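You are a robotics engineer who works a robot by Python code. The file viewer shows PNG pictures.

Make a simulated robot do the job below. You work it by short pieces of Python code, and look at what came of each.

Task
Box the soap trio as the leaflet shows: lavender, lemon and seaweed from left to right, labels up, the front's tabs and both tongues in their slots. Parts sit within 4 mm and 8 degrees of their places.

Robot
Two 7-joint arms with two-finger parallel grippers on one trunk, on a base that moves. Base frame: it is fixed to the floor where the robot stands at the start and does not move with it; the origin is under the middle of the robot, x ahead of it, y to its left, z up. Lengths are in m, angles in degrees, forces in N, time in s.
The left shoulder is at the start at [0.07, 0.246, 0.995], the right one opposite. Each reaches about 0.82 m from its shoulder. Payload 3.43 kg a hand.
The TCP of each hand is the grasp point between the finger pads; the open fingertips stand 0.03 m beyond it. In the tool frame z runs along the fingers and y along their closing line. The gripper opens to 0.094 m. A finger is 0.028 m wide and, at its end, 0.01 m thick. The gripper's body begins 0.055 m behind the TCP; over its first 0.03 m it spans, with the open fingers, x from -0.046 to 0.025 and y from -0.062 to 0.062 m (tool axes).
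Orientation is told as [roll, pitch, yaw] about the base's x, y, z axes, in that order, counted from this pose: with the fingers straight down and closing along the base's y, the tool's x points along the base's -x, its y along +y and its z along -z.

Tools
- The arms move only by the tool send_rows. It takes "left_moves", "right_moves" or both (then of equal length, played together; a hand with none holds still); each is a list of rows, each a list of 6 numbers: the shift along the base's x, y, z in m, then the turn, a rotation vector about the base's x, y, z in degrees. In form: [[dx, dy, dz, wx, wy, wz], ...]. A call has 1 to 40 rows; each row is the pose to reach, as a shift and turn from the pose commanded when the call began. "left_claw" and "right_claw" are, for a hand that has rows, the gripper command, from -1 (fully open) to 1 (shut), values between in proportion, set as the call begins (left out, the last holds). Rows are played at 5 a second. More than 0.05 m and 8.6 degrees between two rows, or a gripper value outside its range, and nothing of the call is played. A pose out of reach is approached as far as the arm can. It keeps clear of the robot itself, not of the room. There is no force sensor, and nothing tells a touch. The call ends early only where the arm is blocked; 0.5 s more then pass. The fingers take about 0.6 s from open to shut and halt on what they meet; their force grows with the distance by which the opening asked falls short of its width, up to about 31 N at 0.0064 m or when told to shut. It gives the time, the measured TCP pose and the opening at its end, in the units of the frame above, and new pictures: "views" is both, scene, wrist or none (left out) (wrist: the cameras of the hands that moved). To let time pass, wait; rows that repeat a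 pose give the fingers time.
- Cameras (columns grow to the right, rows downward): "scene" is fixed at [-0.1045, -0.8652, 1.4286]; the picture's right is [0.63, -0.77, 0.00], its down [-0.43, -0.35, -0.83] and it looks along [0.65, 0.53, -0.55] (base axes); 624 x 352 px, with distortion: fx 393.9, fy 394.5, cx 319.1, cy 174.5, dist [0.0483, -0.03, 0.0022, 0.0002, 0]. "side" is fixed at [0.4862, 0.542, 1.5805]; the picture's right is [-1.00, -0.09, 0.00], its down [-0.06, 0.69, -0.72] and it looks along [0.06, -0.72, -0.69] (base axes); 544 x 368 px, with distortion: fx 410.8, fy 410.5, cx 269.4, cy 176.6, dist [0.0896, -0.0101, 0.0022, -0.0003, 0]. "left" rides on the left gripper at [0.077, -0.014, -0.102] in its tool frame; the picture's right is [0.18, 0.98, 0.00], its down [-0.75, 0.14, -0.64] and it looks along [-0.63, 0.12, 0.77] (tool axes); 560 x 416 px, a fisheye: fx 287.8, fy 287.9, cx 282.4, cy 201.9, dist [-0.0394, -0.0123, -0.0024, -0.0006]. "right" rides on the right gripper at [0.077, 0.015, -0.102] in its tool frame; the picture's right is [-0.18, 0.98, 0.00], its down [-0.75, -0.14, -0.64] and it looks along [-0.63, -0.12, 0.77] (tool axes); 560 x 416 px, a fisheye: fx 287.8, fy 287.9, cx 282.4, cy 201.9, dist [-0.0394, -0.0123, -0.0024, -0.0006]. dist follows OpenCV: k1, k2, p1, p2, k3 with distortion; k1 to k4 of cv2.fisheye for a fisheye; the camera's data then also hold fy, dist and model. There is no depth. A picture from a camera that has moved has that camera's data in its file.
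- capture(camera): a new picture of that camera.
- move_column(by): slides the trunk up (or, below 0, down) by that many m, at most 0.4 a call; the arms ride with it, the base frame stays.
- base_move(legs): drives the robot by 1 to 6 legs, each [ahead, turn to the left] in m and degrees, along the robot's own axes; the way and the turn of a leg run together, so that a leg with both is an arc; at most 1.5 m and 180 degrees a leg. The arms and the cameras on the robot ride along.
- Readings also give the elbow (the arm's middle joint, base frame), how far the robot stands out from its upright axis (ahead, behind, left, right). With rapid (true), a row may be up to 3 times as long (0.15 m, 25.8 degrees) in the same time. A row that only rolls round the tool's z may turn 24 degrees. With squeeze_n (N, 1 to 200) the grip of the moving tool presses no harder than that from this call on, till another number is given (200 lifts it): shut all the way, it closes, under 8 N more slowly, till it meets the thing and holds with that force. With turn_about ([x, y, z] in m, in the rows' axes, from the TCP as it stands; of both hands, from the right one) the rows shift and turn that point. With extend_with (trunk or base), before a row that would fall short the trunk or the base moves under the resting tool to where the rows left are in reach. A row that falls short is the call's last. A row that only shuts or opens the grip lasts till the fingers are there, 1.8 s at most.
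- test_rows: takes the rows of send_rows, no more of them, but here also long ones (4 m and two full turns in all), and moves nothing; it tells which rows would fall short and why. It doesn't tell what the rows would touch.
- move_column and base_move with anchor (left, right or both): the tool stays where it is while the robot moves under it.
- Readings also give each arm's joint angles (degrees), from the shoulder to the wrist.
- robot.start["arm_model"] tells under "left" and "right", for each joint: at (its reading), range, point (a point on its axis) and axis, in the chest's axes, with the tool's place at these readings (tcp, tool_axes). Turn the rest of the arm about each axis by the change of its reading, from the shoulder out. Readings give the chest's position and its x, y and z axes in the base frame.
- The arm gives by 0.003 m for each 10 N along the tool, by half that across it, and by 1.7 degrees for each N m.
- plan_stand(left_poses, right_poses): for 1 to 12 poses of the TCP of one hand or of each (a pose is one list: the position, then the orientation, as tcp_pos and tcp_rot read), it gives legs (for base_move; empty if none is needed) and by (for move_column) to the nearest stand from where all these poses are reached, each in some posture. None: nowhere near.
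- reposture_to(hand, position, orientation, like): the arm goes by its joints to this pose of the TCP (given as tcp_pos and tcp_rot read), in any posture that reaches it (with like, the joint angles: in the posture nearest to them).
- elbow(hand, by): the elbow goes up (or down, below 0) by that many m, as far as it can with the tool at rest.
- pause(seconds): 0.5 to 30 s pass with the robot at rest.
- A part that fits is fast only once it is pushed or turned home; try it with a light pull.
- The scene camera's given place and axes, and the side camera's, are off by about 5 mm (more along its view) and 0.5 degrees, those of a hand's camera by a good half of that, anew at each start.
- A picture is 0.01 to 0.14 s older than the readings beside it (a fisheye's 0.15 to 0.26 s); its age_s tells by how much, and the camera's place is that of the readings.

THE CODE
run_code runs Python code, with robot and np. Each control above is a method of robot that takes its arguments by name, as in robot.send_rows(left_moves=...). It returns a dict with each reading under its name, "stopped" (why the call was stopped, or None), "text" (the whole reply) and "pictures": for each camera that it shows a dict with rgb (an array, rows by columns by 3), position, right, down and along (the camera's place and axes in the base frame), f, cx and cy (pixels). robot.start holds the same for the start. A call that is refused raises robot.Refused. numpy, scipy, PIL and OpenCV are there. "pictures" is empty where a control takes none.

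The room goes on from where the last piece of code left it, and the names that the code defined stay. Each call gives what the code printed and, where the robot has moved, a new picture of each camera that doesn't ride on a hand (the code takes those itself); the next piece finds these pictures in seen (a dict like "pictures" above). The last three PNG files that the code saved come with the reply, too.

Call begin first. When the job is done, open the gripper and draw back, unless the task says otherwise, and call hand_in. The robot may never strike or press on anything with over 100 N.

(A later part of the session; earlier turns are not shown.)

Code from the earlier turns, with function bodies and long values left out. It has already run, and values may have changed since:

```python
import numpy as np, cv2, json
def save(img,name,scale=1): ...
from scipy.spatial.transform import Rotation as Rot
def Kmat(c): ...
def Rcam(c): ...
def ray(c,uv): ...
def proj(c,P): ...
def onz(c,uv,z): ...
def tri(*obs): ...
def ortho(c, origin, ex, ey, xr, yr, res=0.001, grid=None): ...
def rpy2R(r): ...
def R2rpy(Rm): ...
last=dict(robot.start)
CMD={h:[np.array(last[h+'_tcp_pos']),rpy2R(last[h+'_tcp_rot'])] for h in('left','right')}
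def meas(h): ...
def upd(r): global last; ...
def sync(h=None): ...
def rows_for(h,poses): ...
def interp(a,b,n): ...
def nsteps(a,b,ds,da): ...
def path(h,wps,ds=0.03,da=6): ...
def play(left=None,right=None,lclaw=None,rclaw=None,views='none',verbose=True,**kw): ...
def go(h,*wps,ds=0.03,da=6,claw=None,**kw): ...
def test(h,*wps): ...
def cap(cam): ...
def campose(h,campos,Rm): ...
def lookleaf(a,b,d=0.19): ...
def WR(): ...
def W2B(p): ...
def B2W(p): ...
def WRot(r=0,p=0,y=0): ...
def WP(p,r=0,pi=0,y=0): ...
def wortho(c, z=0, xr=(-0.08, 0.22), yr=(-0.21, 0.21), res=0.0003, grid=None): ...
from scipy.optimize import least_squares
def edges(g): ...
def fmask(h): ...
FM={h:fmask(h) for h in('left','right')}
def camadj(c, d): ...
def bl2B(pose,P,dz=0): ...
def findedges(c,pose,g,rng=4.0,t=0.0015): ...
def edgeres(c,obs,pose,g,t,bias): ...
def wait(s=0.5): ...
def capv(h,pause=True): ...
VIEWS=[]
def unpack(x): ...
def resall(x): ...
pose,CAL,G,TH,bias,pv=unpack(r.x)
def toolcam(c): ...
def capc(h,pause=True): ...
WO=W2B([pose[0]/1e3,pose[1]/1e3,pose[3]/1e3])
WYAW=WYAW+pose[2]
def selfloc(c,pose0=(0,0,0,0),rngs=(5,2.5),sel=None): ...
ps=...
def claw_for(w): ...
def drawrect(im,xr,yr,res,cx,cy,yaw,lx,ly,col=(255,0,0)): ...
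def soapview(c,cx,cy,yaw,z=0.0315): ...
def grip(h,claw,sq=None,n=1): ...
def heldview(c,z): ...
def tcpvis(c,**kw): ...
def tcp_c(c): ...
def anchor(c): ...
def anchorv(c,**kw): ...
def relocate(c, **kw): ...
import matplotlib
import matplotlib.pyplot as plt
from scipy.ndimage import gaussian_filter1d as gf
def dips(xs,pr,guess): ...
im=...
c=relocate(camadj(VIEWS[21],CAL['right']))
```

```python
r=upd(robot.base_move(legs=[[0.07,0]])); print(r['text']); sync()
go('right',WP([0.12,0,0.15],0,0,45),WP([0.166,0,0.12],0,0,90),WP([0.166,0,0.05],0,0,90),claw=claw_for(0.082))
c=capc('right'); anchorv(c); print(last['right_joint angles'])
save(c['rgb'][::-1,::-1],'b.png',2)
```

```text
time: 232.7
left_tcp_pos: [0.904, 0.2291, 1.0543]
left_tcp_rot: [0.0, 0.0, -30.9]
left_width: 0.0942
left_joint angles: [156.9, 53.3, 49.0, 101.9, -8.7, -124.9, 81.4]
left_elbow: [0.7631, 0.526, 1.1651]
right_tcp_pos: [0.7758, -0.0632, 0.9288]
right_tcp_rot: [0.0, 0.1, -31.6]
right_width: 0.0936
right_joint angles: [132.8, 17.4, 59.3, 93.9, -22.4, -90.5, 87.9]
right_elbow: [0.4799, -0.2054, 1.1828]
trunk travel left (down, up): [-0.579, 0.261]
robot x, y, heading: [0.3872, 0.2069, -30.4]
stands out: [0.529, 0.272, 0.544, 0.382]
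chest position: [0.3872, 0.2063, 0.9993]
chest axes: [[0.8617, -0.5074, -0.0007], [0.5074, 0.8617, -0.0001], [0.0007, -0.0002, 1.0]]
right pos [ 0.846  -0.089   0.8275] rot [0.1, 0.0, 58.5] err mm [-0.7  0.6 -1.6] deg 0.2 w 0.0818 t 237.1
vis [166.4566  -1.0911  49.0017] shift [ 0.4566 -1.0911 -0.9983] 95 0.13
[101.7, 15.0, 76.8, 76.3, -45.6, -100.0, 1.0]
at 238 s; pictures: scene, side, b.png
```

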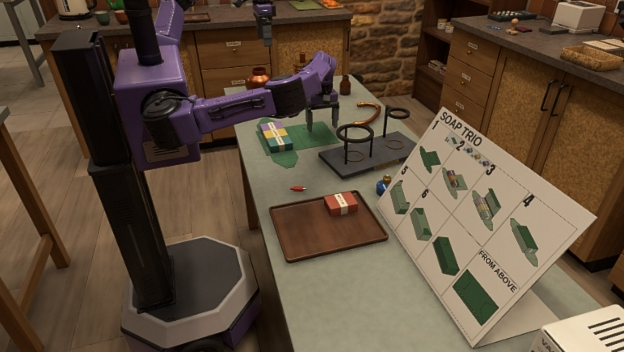

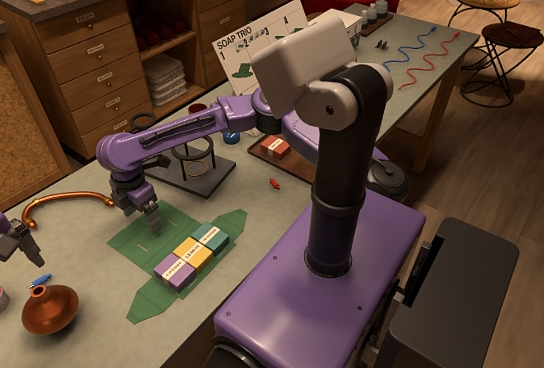

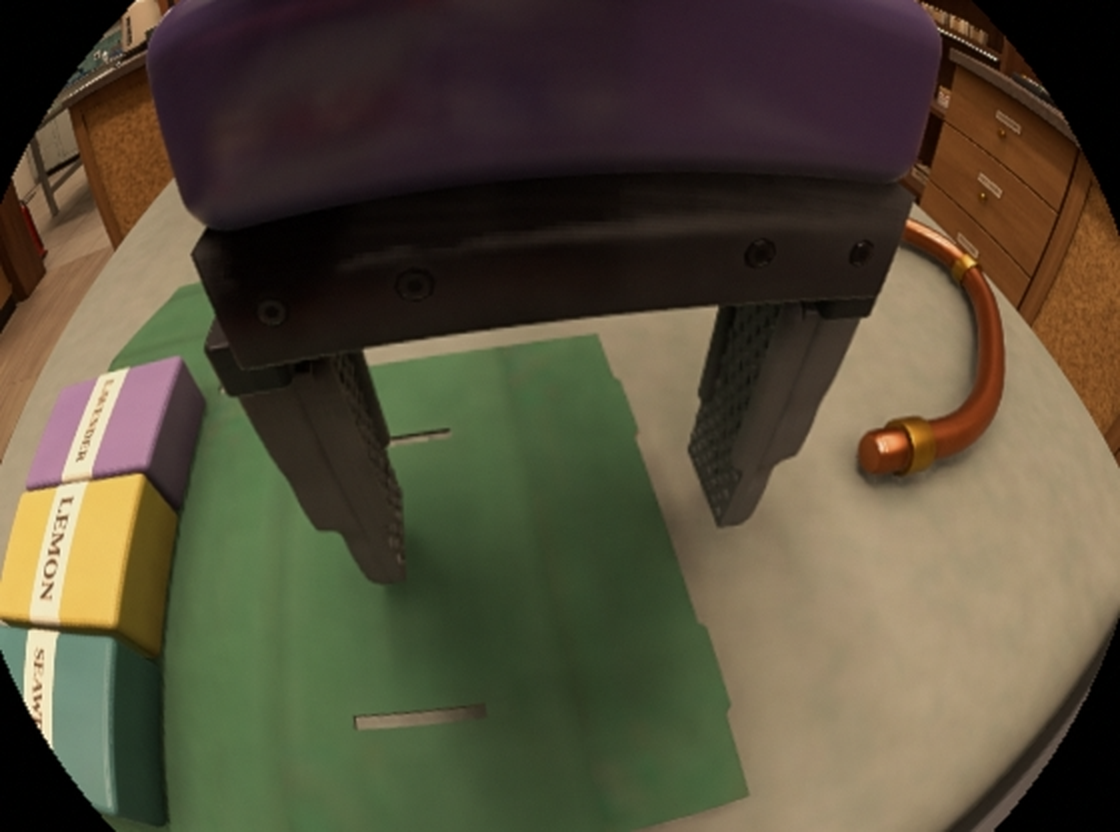

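```python
def RY(phi,yaw=90,rx=0): return WR()@Rot.from_euler('x',rx,degrees=True).as_matrix()@Rot.from_euler('y',phi,degrees=True).as_matrix()@rpy2R([0,0,yaw])
def at(pw,Rm,pt): return (W2B(np.array(pw)/1e3)-Rm@(np.array(pt)/1e3),Rm)   # mm
def where(pose,pt): return B2W(pose[0]+pose[1]@(np.array(pt)/1e3))*1e3
FAR=lambda w:[0,-w/2,31]; NEAR=lambda w:[0,w/2,31]; NEARO=lambda w:[0,w/2+6,31]
def crop(c,box,s):
    im=c['rgb'][::-1,::-1][box[1]:box[3],box[0]:box[2]]; return cv2.resize(im,None,fx=s,fy=s,interpolation=cv2.INTER_CUBIC)
w=82
go('right',at([203,0,5],RY(2),FAR(w)),ds=0.005)
c=capc('right'); anchorv(c); print(where(tcp_c(c),FAR(w)),where(tcp_c(c),NEAR(w)))
ims=[]
for z in (2,1,0.4,-0.2):
    go('right',at([203,0,z],RY(2),FAR(w)),verbose=False); c=capc('right'); print(z,tcpvis(c), B2W(CMD['right'][0])*1e3)
ims.append(crop(c,(140,150,440,330),3))
for x in (201,199.5,198.5):
    go('right',at([x,0,-0.2],RY(2),FAR(w)),verbose=False); c=capc('right'); print(x,tcpvis(c), B2W(CMD['right'][0])*1e3,last['right_width'])
    ims.append(crop(c,(140,150,440,330),3))
save(np.vstack([np.hstack(ims[:2]),np.hstack(ims[2:])]),'a.png')
```

```text
right pos [ 0.8441 -0.0875  0.8157] rot [1.8, 0.2, 58.6] err mm [-0.1  0.6 -0.8] deg 0.3 w 0.0818 t 238.7
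vis [160.0344  -1.3728  43.2864] shift [-3.0724 -1.3728  5.8744] 69 0.47
[203.5437   0.1411   4.648 ] [121.5825   0.4786   7.0757]
2 (array([162.7475,  -0.7791,  36.2717]), np.float64(-0.36313662978325423), 66, np.float64(0.43)) [163.1069   0.      34.412 ]
1 (array([162.8272,  -0.3515,  36.0201]), np.float64(-0.31990588183659596), 69, np.float64(0.53)) [163.1069   0.      33.412 ]
0.4 (array([162.7897,  -0.3421,  36.1334]), np.float64(-0.3110535733026818), 68, np.float64(0.41)) [163.1069   0.      32.812 ]
-0.2 (array([162.8672,  -0.2989,  35.9543]), np.float64(-0.31344482806429574), 67, np.float64(0.43)) [163.1069   0.      32.212 ]
201 (array([162.5037,  -0.3239,  35.9926]), np.float64(-0.34579807026458986), 72, np.float64(0.57)) [161.1069   0.      32.212 ] 0.0814
199.5 (array([162.3194,  -0.245 ,  36.0745]), np.float64(-0.31350168937333783), 70, np.float64(0.51)) [159.6069  -0.      32.212 ] 0.0818
198.5 (array([162.2914,   0.1304,  36.3774]), np.float64(-0.24531934463396904), 67, np.float64(0.38)) [158.6069   0.      32.212 ] 0.0821
at 246 s; pictures: scene, side, a.png
```

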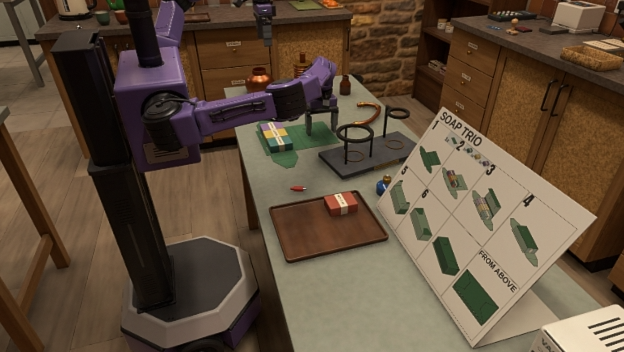

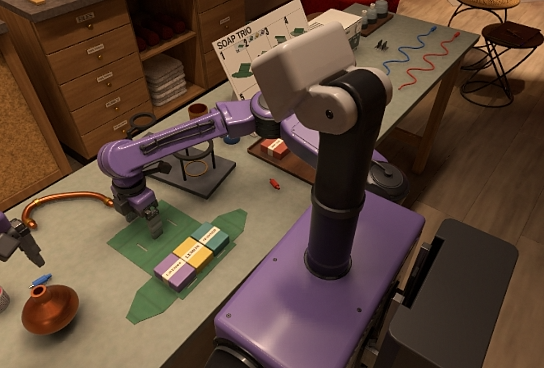

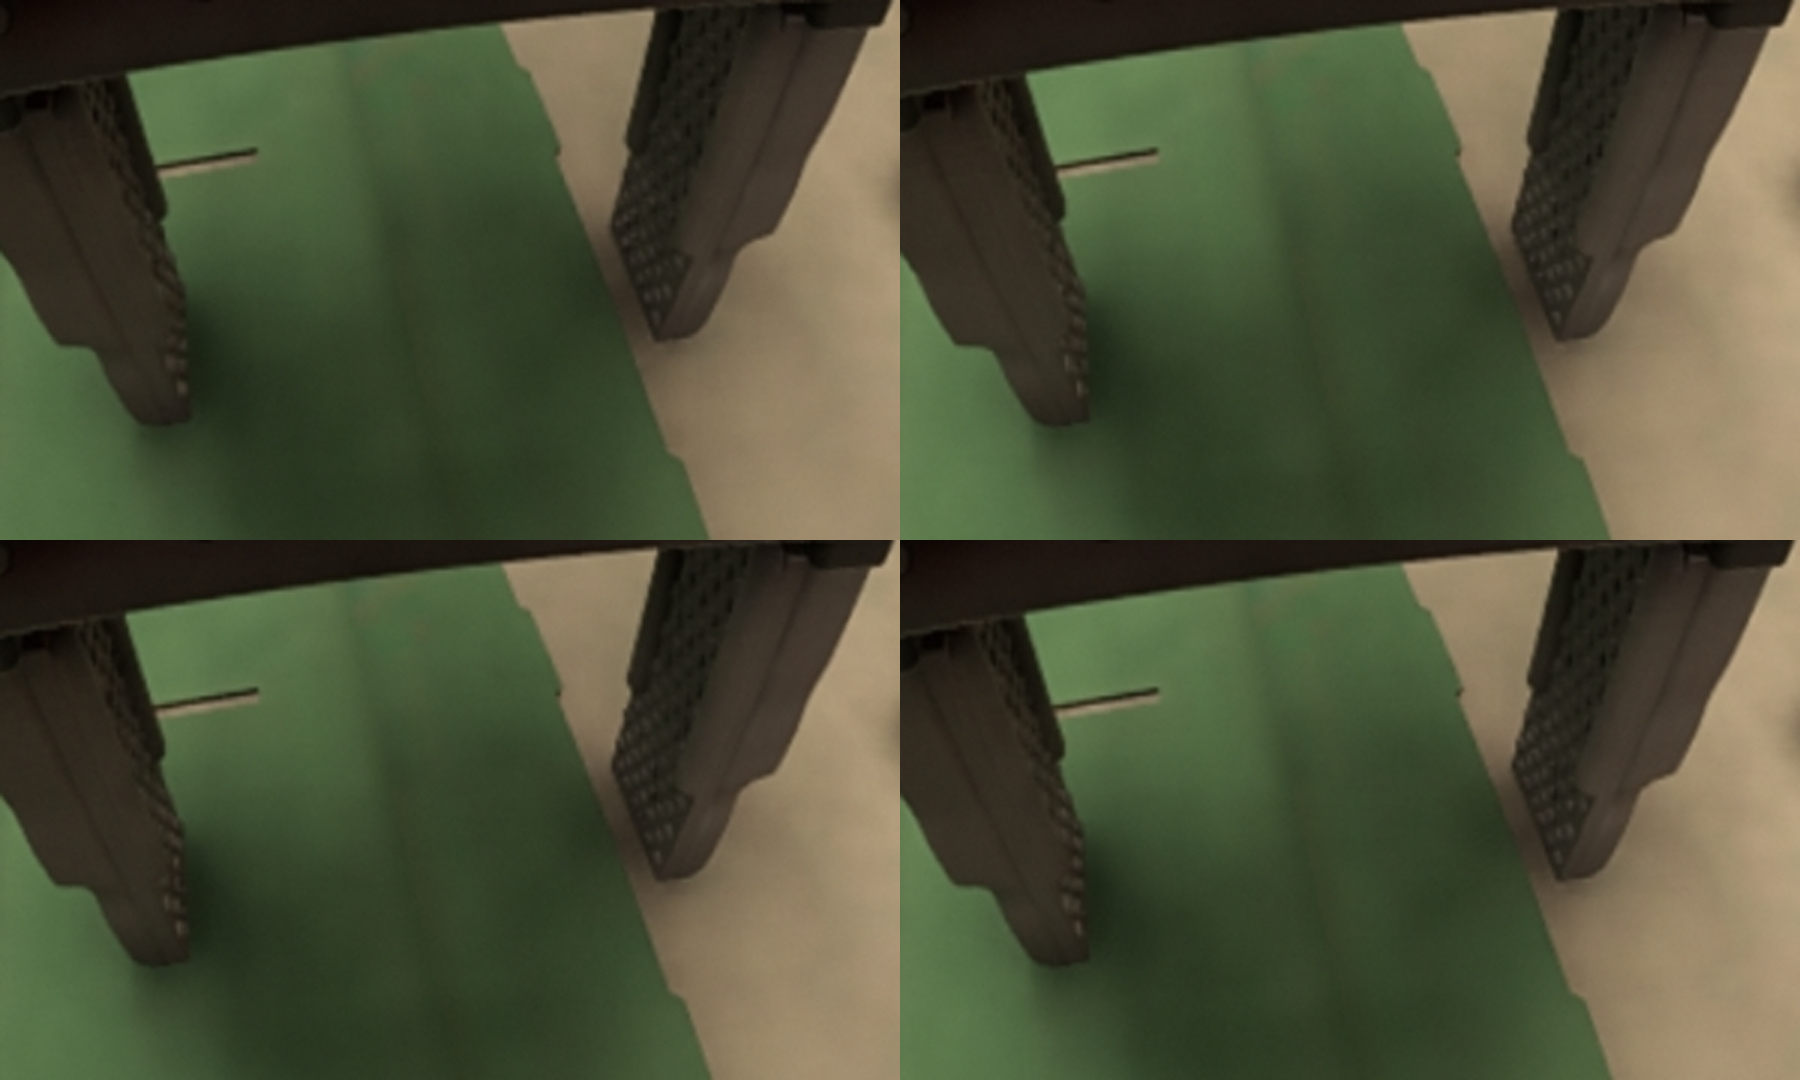

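```python
CMD['right'][0]=CMD['right'][0]-WR()@np.array([-3.0724,-1.3728,5.8744])/1e3
go('right',at([203,0,6],RY(2),FAR(w)),ds=0.004)
import itertools
def boxpts(xr,yr,zr): return np.array(list(itertools.product(xr,yr,zr)),float)
def fillhull(m,c,P):
    # densify for the fisheye
    Q=np.array([a+(b-a)*f for a,b in itertools.combinations(P,2) for f in(0,.25,.5,.75,1)])
    uv=proj(c,Q); hull=cv2.convexHull(np.round(uv).astype(np.int32)); cv2.fillConvexPoly(m,hull,1)
def handmask(c):
    ct=toolcam(c); m=np.zeros(c['rgb'].shape[:2],np.uint8); w=c['w']*500
    for s in(1,-1):
        fillhull(m,ct,boxpts((-14,14),(s*w,s*(w+10)),(0,30))/1e3); fillhull(m,ct,boxpts((-17,15),(s*w,s*(w+16)),(-60,8))/1e3)
    m[(BODY[c['hand']])]=1
    return m
BODY={}
for h in('left','right'):
    ct=toolcam([v for v in VIEWS if v['hand']==h][0]); uu,vv=np.meshgrid(np.arange(560),np.arange(416)); d=ray(ct,np.c_[uu.ravel(),vv.ravel()])
    t=(0.014-ct['position'][0])/np.minimum(d[:,0],-1e-6); P=ct['position']+d*t[:,None]
    BODY[h]=((P[:,2]<-0.046)&(abs(P[:,1])<0.075)).reshape(416,560)
SOAPM=True
def fullmask(c,pose):
    m=handmask(c) if 'hand' in c else np.zeros(c['rgb'].shape[:2],np.uint8)
    if SOAPM:
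        for y0 in(-56.5,0,56.5):
            P=boxpts((-38,38),(y0-28,y0+28),(2,30))/1e3
            Q=bl2B(pose,P[:,:2]); Q[:,2]+=P[:,2]; fillhull(m,c,Q)
    return cv2.dilate(m,np.ones((5,5),np.uint8))>0
def selfloc(c,pose0=(0,0,0,0),rngs=(5,2.5,2.5),sel=None,show=False):
    pose=np.array(pose0,float); h=c.get('hand'); keep=FM.get(h)
    for rng in rngs:
        if h: FM[h]=fullmask(c,pose)
        obs=findedges(c,pose,G,rng)
        if sel: obs=[o for o in obs if o[0]%16 in sel]
        o2=[o for o in obs if o[0]%16<12] if rng>3 else obs
        p0=np.array(pose0,float)
        r=least_squares(lambda q:np.r_[edgeres(c,o2,q,G,TH,-0.24),(q-p0)*np.array([.1,.1,.3,.3])],pose,loss='cauchy',f_scale=0.3); pose=r.x
    if h: FM[h]=keep
    if show:
        im=cv2.resize(c['rgb'],None,fx=3,fy=3,interpolation=cv2.INTER_CUBIC)
        for o,e in zip(obs,r.fun): cv2.circle(im,tuple(np.round(o[1]*3+1).astype(int)),2,(255,0,0) if abs(e)>0.5 else (0,255,255),-1)
        save(im[::-1,::-1],show)
    return pose,len(obs),np.median(abs(r.fun))
def anchorv(c,**kw):
    p,a,n,e=tcpvis(c,**kw); h=c['hand']; d=W2B(p/1e3)-c['cmd'][0]
    print('vis',p,'shift',d@WR()*1e3,n,e)
    if e>0.25 or np.linalg.norm(d)>0.004: raise Exception('bad anchor')
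    CMD[h][0]=CMD[h][0]+d; c['cmd'][0]=c['cmd'][0]+d
c=capc('right'); print(selfloc(c,show='a.png'),tcpvis(c),B2W(CMD['right'][0]))
```

```text
right pos [ 0.8444 -0.0849  0.819 ] rot [2.1, -0.1, 58.5] err mm [0.2 3.2 1.5] deg 0.2 w 0.082 t 246.8
(array([-0.3977,  1.093 , -0.0659, -0.9657]), 48, np.float64(0.08336357929924956)) (array([163.0033,   1.5261,  40.0765]), np.float64(-0.0658982937126612), 48, np.float64(0.08)) [0.1631 0.     0.0384]
at 247 s; pictures: scene, side, a.png
```

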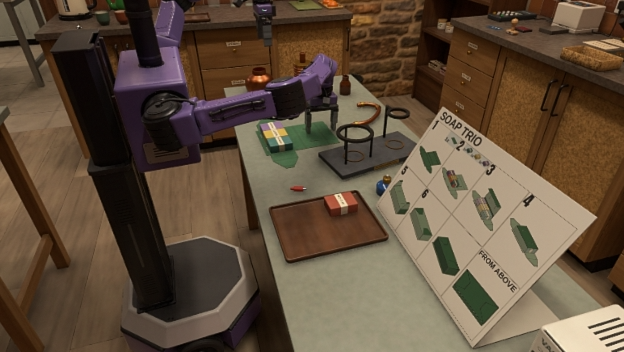

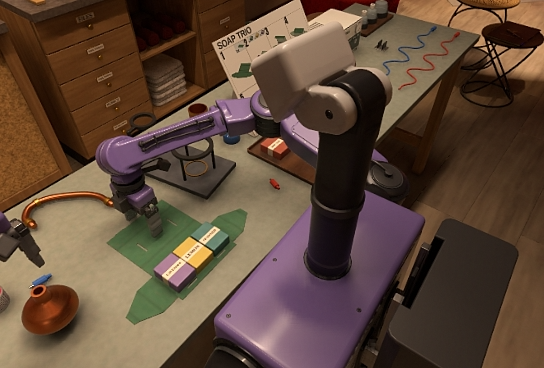

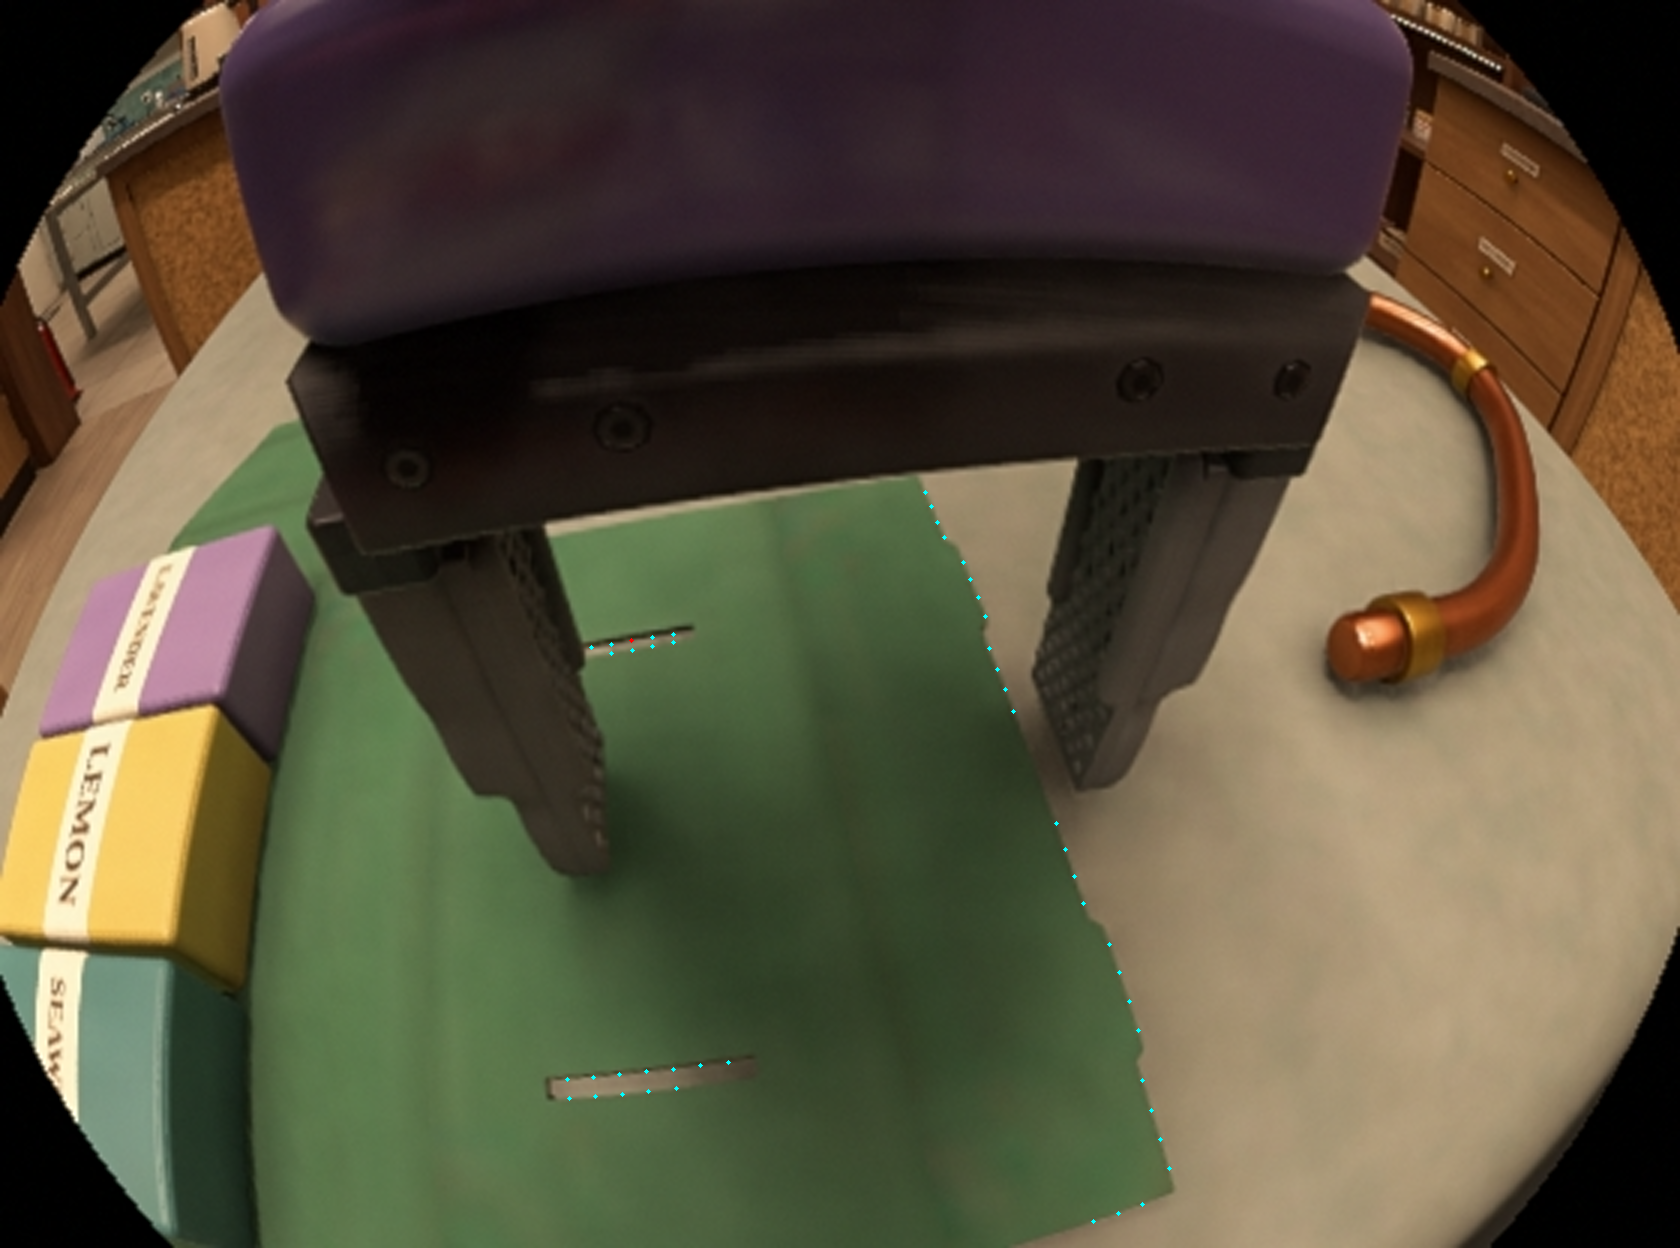

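```python
def fixedcam(c0,c):
    c2=dict(c0); c2['rgb']=c['rgb']; c2['w']=c['w']; return c2
c0=None
for z in (3,2,1,0,-1,-2):
    go('right',at([204,0,z],RY(2),FAR(w)),verbose=False); c=capc('right')
    if c0 is None: c0=c; ps=(0,0,0,0)
    ps=selfloc(fixedcam(c0,c),ps)[0]
    print(z,ps,'vis',tcpvis(c),'read',B2W(c['tcp'][0])*1e3,'cmd',B2W(CMD['right'][0])*1e3,last['right_tcp_rot'])
save(crop(c,(140,150,440,330),4),'a.png')
```

```text
3 [ 0.4852 -0.6195 -0.0441  0.0806] vis (array([163.5684,   1.5217,  37.0113]), np.float64(-0.044081263518244526), 46, np.float64(0.05)) read [163.8444   3.127   37.5872] cmd [164.1069  -0.      35.412 ] [2.2, -0.1, 58.5]
2 [-0.1113  0.5223 -0.0773  0.6992] vis (array([164.6601,   0.3317,  35.7481]), np.float64(-0.08829082447464649), 45, np.float64(0.06)) read [163.8754   1.155   35.0872] cmd [164.1069  -0.      34.412 ] [2.0, 0.0, 58.4]
1 [-0.4097  0.2074 -0.0409  2.555 ] vis (array([164.5268,   0.4076,  34.333 ]), np.float64(-0.08174045074745477), 46, np.float64(0.06)) read [164.0526   2.7855  34.7872] cmd [164.1069  -0.      33.412 ] [2.1, -0.1, 58.5]
0 [ 0.352  -0.2761 -0.0372  3.9541] vis (array([164.1433,   1.5184,  33.2702]), np.float64(0.06863259298494227), 45, np.float64(0.06)) read [162.6677   2.1755  33.3872] cmd [164.1069  -0.      32.412 ] [2.1, -0.1, 58.4]
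-1 [ 0.515   0.6221 -0.1465  4.1461] vis (array([164.0119,   0.6537,  32.7727]), np.float64(-0.005158409764234327), 44, np.float64(0.07)) read [162.4051   0.4929  31.4872] cmd [164.1069  -0.      31.412 ] [1.8, -0.1, 58.5]
-2 [ 0.3476  0.5071 -0.1162  4.4356] vis (array([163.8393,   0.7311,  32.5717]), np.float64(-0.04936866365888195), 43, np.float64(0.08)) read [162.353    0.5783  31.1872] cmd [164.1069  -0.      30.412 ] [1.6, -0.1, 58.5]
at 253 s; pictures: scene, side, a.png
```

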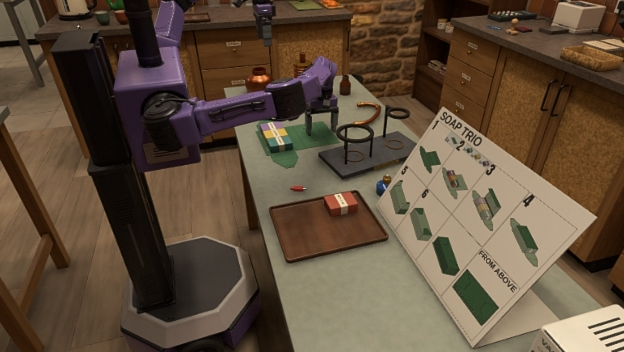

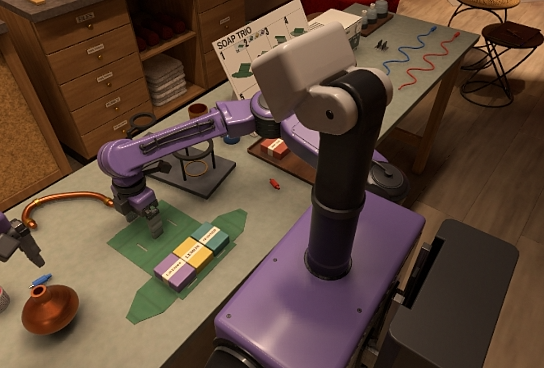

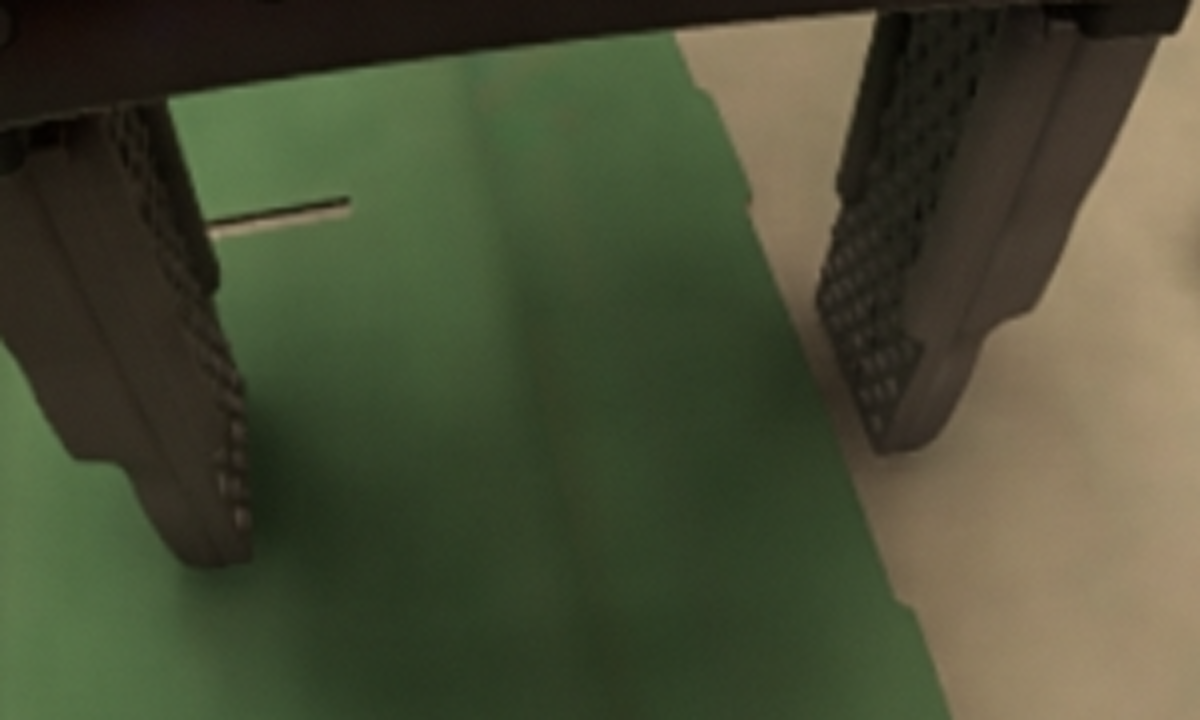

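```python
go('right',at([204,0,0.3],RY(1.6),FAR(w)),verbose=False)
go('right',at([199.4,0,0.3],RY(1.6),FAR(w)),ds=0.002,verbose=False)
go('right',at([199.4,0,-1.5],RY(1.4),FAR(w)),verbose=False)
c=capc('right'); ims=[crop(c,(140,150,440,330),3)]; print(tcpvis(c),last['right_width'])
grip('right',claw_for(0.070),5); c=capc('right'); ims.append(crop(c,(140,150,440,330),3)); print(tcpvis(c),last['right_width'])
piv=where(CMD['right'],NEARO(w)); print(piv)
for ph in(-1.5,-4.5):
    go('right',at(piv+[0,0,-0.5],RY(ph),NEARO(w)),da=1); c=capc('right'); ims.append(crop(c,(140,150,440,330),3)); print(last['right_width'])
save(np.vstack([np.hstack(ims[:2]),np.hstack(ims[2:])]),'a.png'); save(c['rgb'][::-1,::-1],'b.png',2)
```

```text
(array([158.8118,   0.3826,  32.4988]), np.float64(-0.07824635611020107), 42, np.float64(0.06)) 0.0819
right pos [ 0.8409 -0.0856  0.8109] rot [1.2, -0.1, 58.4] err mm [0.  0.4 1.3] deg 0.3 w 0.0719 t 256.7
(array([164.0692,   0.2316,  32.5286]), np.float64(-0.32798599931849665), 40, np.float64(0.06)) 0.0746
[111.4263   0.       0.65  ]
right pos [ 0.839  -0.0847  0.8134] rot [-1.2, 0.1, 58.3] err mm [-0.5  0.5  1.9] deg 0.5 w 0.0691 t 258.2
0.0693
right pos [ 0.8391 -0.0835  0.8155] rot [-4.3, 0.0, 58.5] err mm [1.1 0.8 1.6] deg 0.2 w 0.0693 t 259.6
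0.0697
at 260 s; pictures: scene, side, a.png, b.png
```

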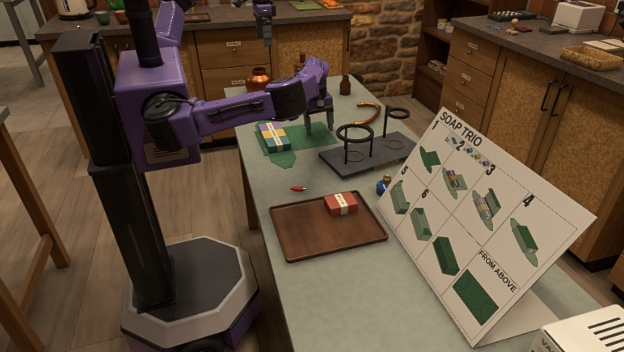

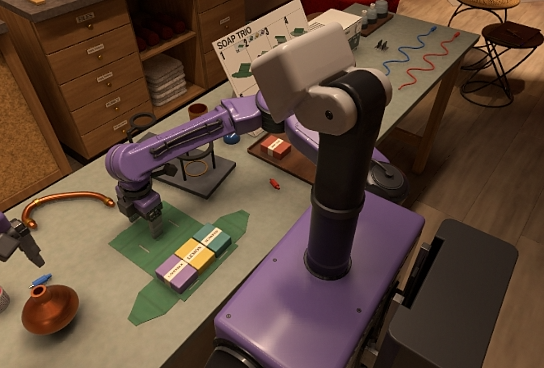

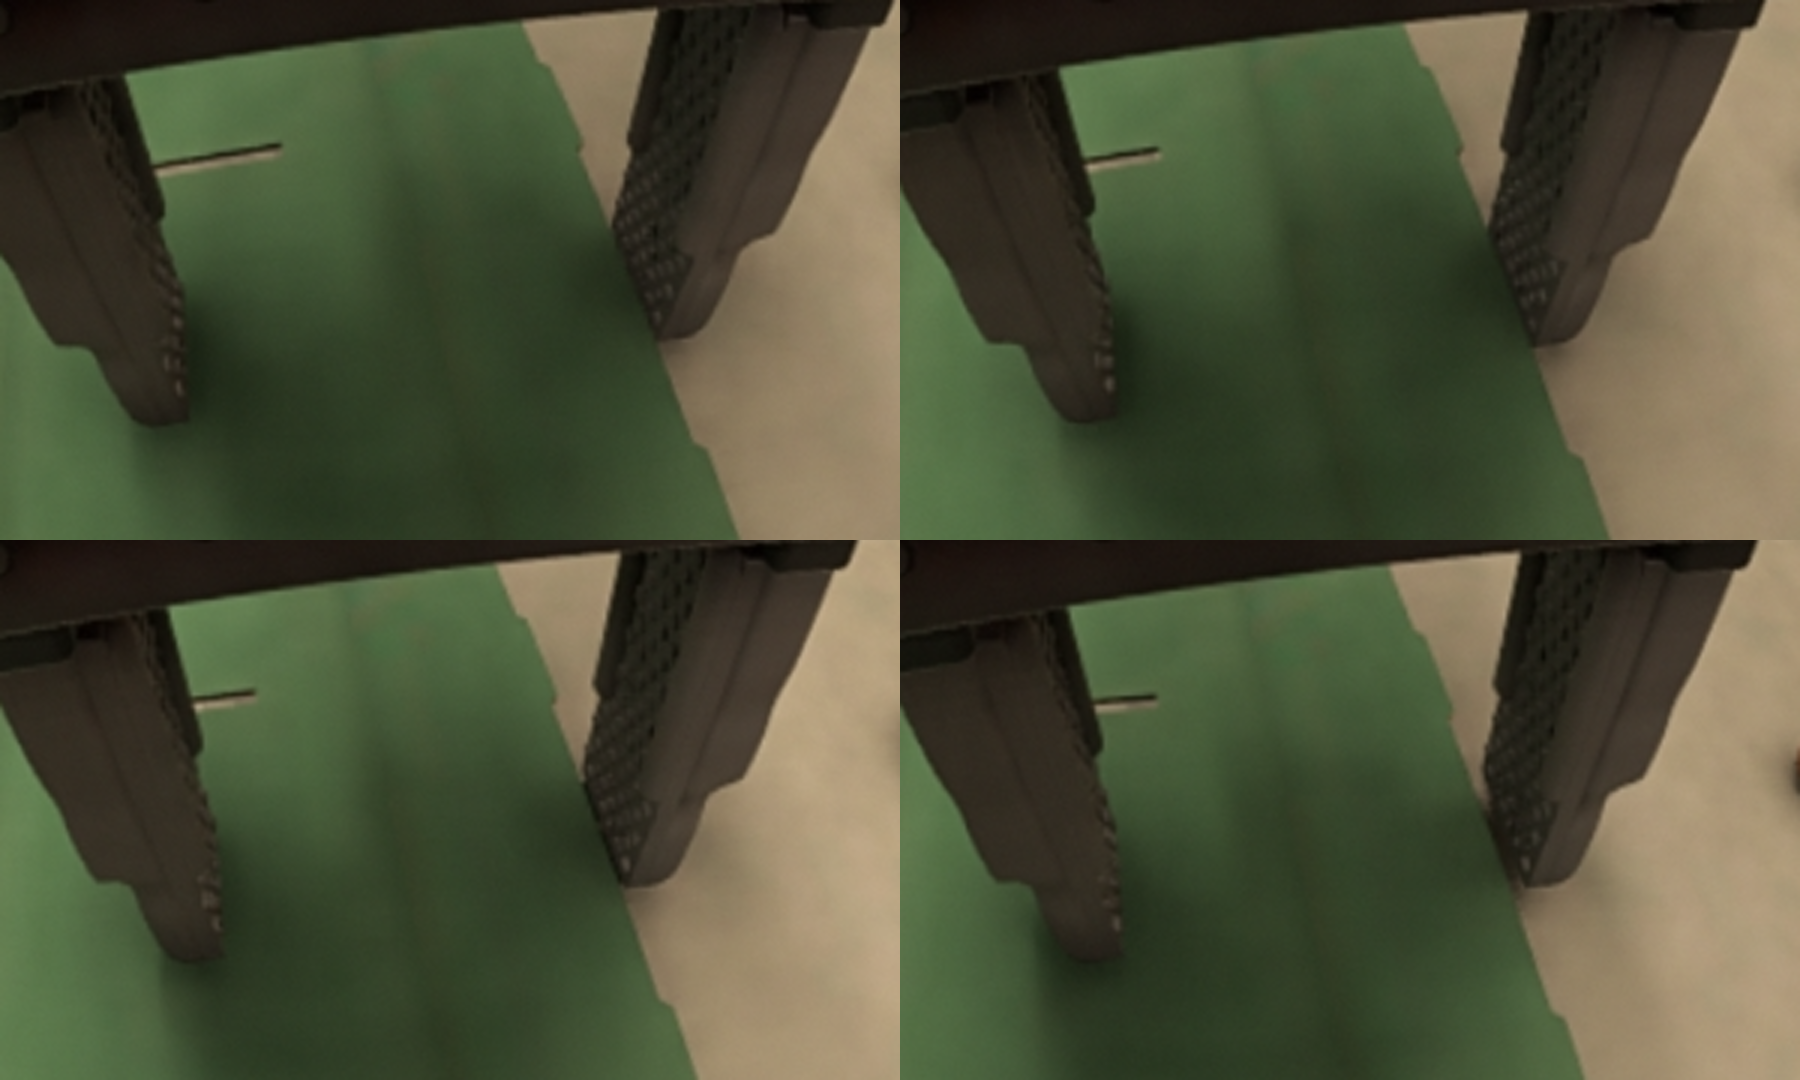

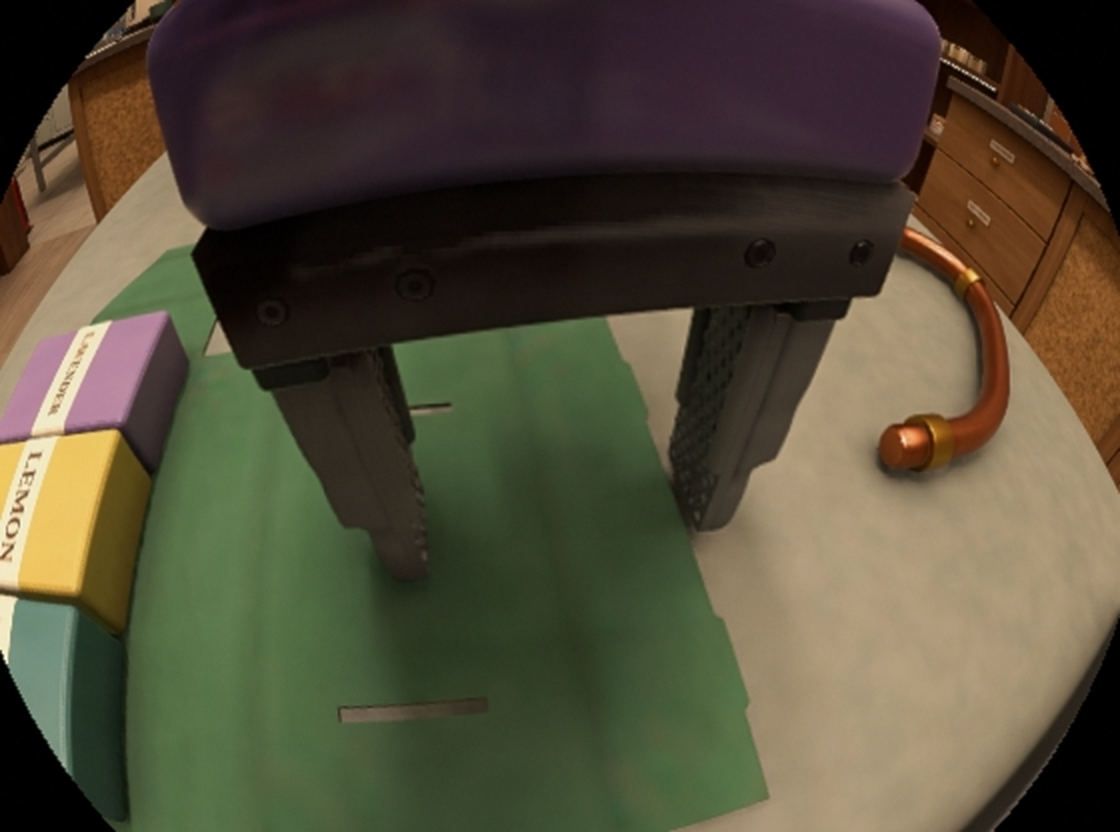

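```python
p=where(CMD['right'],[0,0,0])
go('right',at(p+[2,0,15],RY(-4.5),[0,0,0]),ds=0.008)
go('right',at([130,0,120],RY(0),[0,0,0]),claw=claw_for(0.082),squeeze_n=30)
c=capc('right'); ps=selfloc(c,(-7,0,0,0),rngs=(7,4,2.5),show='a.png'); print(ps)
def reframe(ps):
    global WO,WYAW
    WO=W2B([ps[0]/1e3,ps[1]/1e3,0]); WYAW+=ps[2]; print('frame',WO,WYAW)
```

```text
right pos [ 0.8388 -0.0825  0.8294] rot [-4.3, -0.1, 58.5] err mm [-1.   2.8  0.5] deg 0.3 w 0.0697 t 260.9
right pos [ 0.8153 -0.0696  0.9022] rot [0.0, 0.1, 58.4] err mm [-0.7  1.3  3.1] deg 0.3 w 0.0824 t 262.0
(array([-5.0002, -0.1563, -0.2092,  0.2305]), 85, np.float64(0.09058703854892963))
at 263 s; pictures: scene, side, a.png
```

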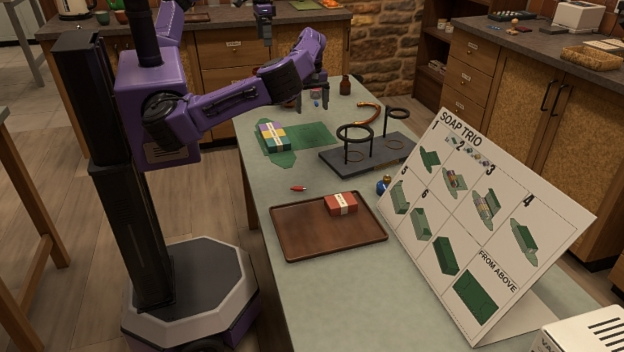

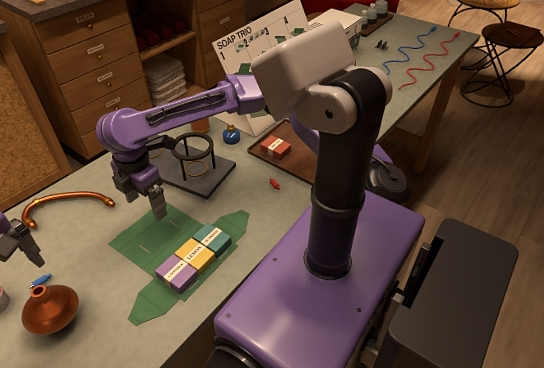

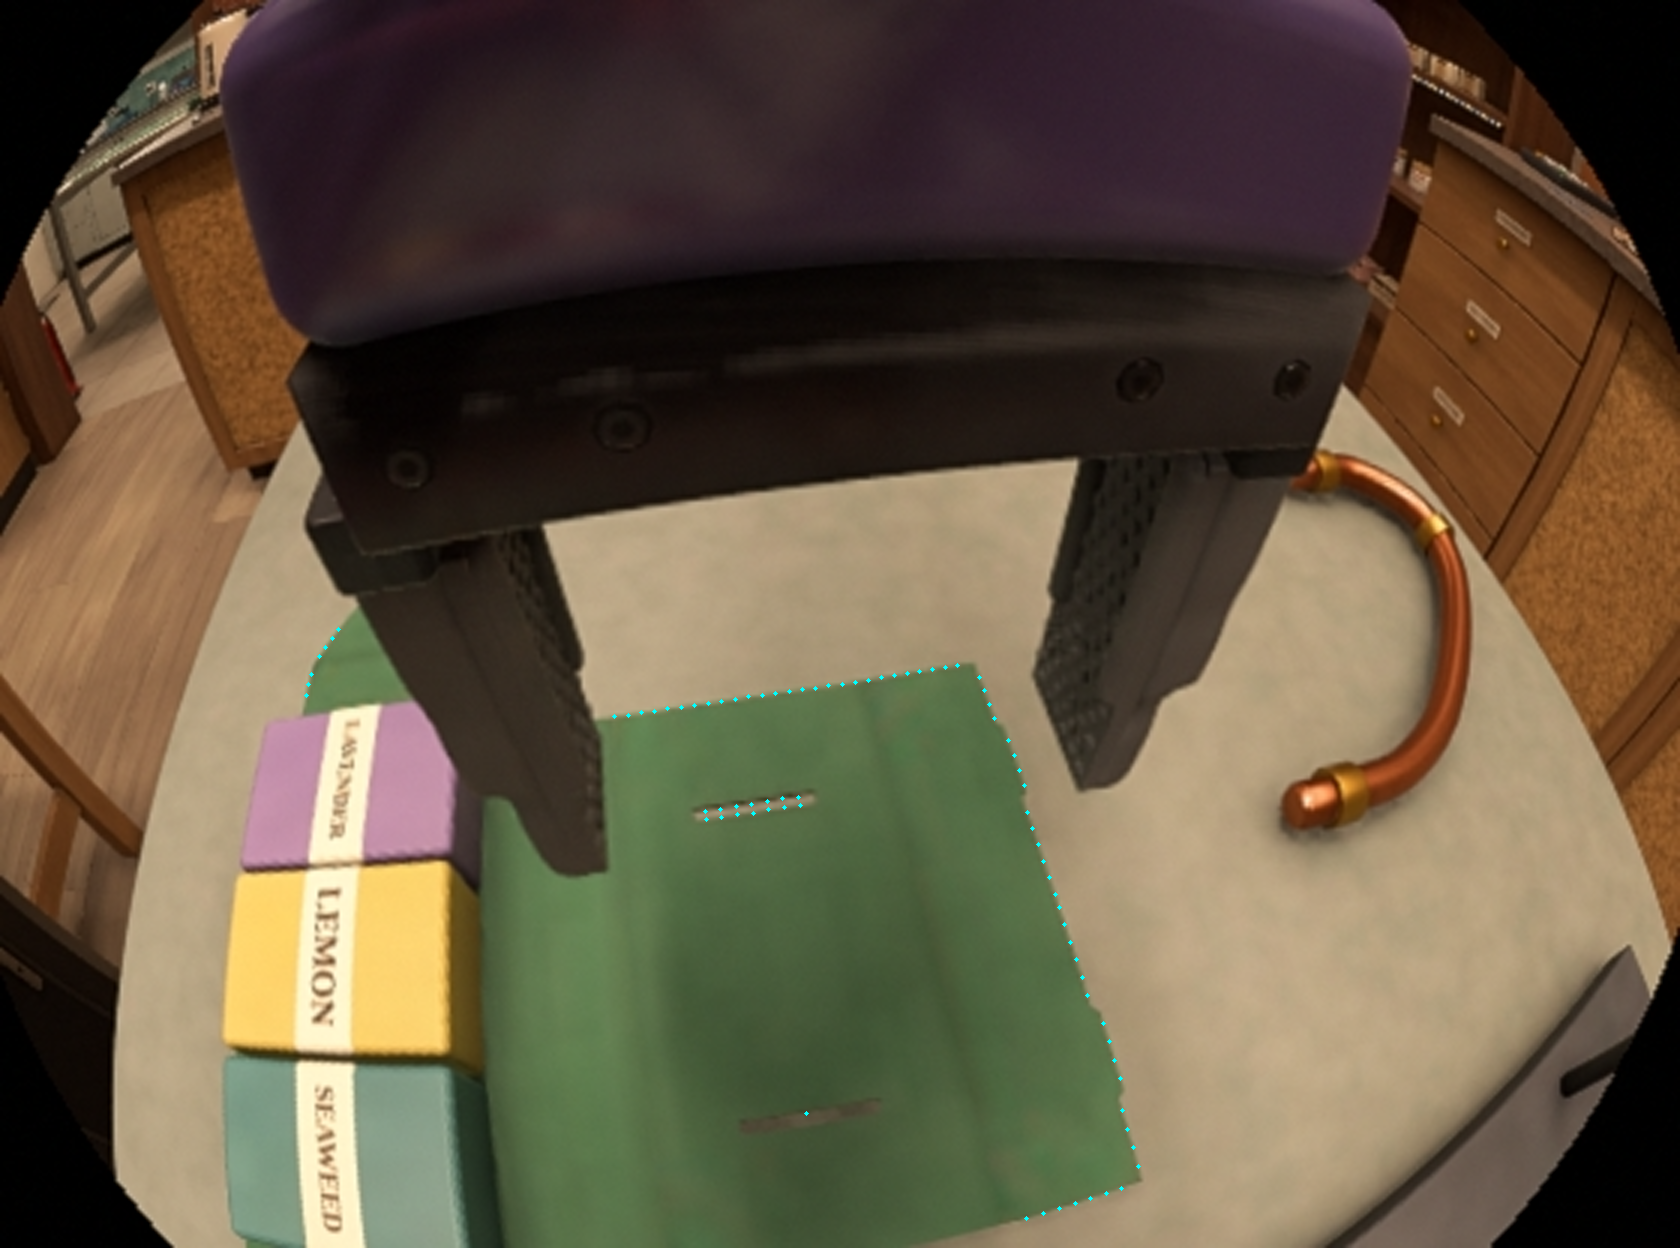

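```python
reframe(ps[0]); w=82
go('right',at([202,0,12],RY(0.4),FAR(w)),ds=0.02)
c=capc('right'); print(tcpvis(c),B2W(CMD['right'][0])*1e3,B2W(c['tcp'][0])*1e3)
go('right',at([200.5,0,3],RY(0.4),FAR(w)),at([200.5,0,-3],RY(0.4),FAR(w)),ds=0.003)
c=capc('right'); ims=[crop(c,(140,150,440,330),3)]; print(tcpvis(c),last['right_width'],last['right_tcp_rot'])
grip('right',claw_for(0.060),8); c=capc('right'); ims.append(crop(c,(140,150,440,330),3)); print(tcpvis(c),last['right_width'],last['right_tcp_rot'])
save(np.hstack(ims[:2]),'a.png')
```

```text
frame [ 0.7006 -0.0007  0.7791] -31.575003509664484
right pos [ 0.8386 -0.0828  0.8232] rot [0.6, 0.0, 58.5] err mm [0.6 2.3 0.8] deg 0.2 w 0.0824 t 264.1
(array([161.4847,   1.0939,  44.6267]), np.float64(-0.1109048949886561), 66, np.float64(0.06)) [161.2174   0.      43.2855] [160.5302   2.3193  44.3872]
right pos [ 0.838  -0.0823  0.8104] rot [0.6, -0.2, 58.5] err mm [1.3 2.1 3. ] deg 0.3 w 0.0821 t 266.0
(array([160.6255,   0.9347,  32.5823]), np.float64(-0.05972876948401918), 42, np.float64(0.08)) 0.0821 [0.8, -0.1, 58.7]
right pos [ 0.8384 -0.0825  0.8105] rot [0.4, -0.2, 58.4] err mm [1.7 1.9 3.1] deg 0.2 w 0.0732 t 271.7
(array([162.6065,   0.4226,  32.7782]), np.float64(-0.18092922761985164), 37, np.float64(0.07)) 0.0732 [0.4, -0.2, 58.4]
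at 273 s; pictures: scene, side, a.png
```

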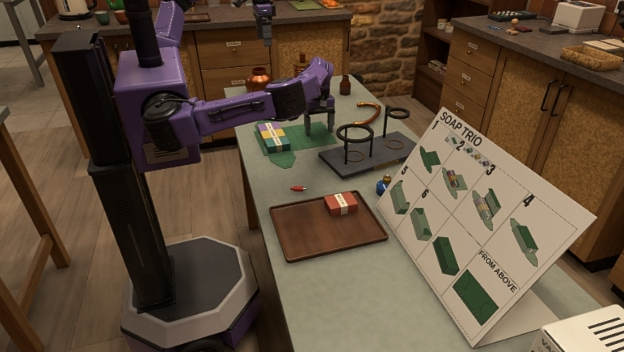

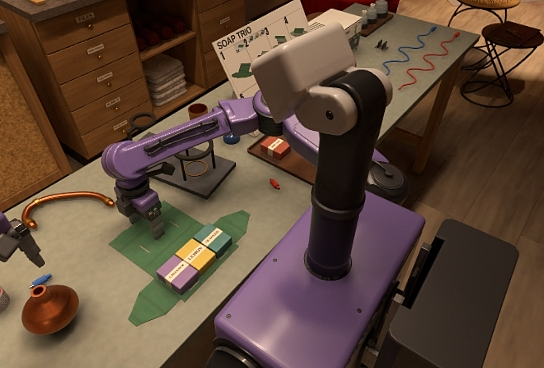

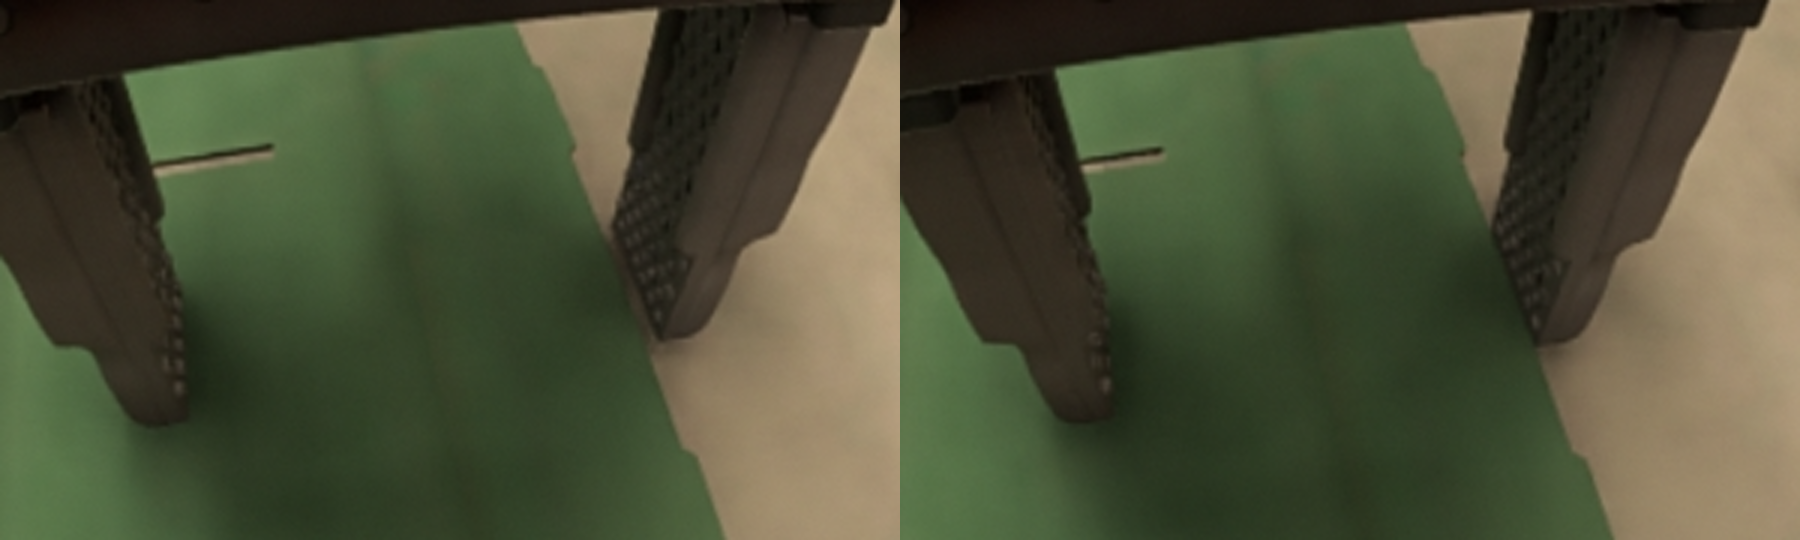

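```python
w=73
piv=where(CMD['right'],NEARO(w)); print(piv)
go('right',at(piv,RY(-7),NEARO(w)),da=2.5); c=capc('right'); print(last['right_width'])
save(crop(c,(140,150,440,330),4),'a.png'); save(c['rgb'][::-1,::-1],'b.png',2)
```

```text
[117.002    0.      -2.4171]
right pos [ 0.8313 -0.0783  0.8157] rot [-6.7, -0.1, 58.3] err mm [-1.7  3.8  3.1] deg 0.3 w 0.0606 t 276.7
0.0606
at 277 s; pictures: scene, side, a.png, b.png
```

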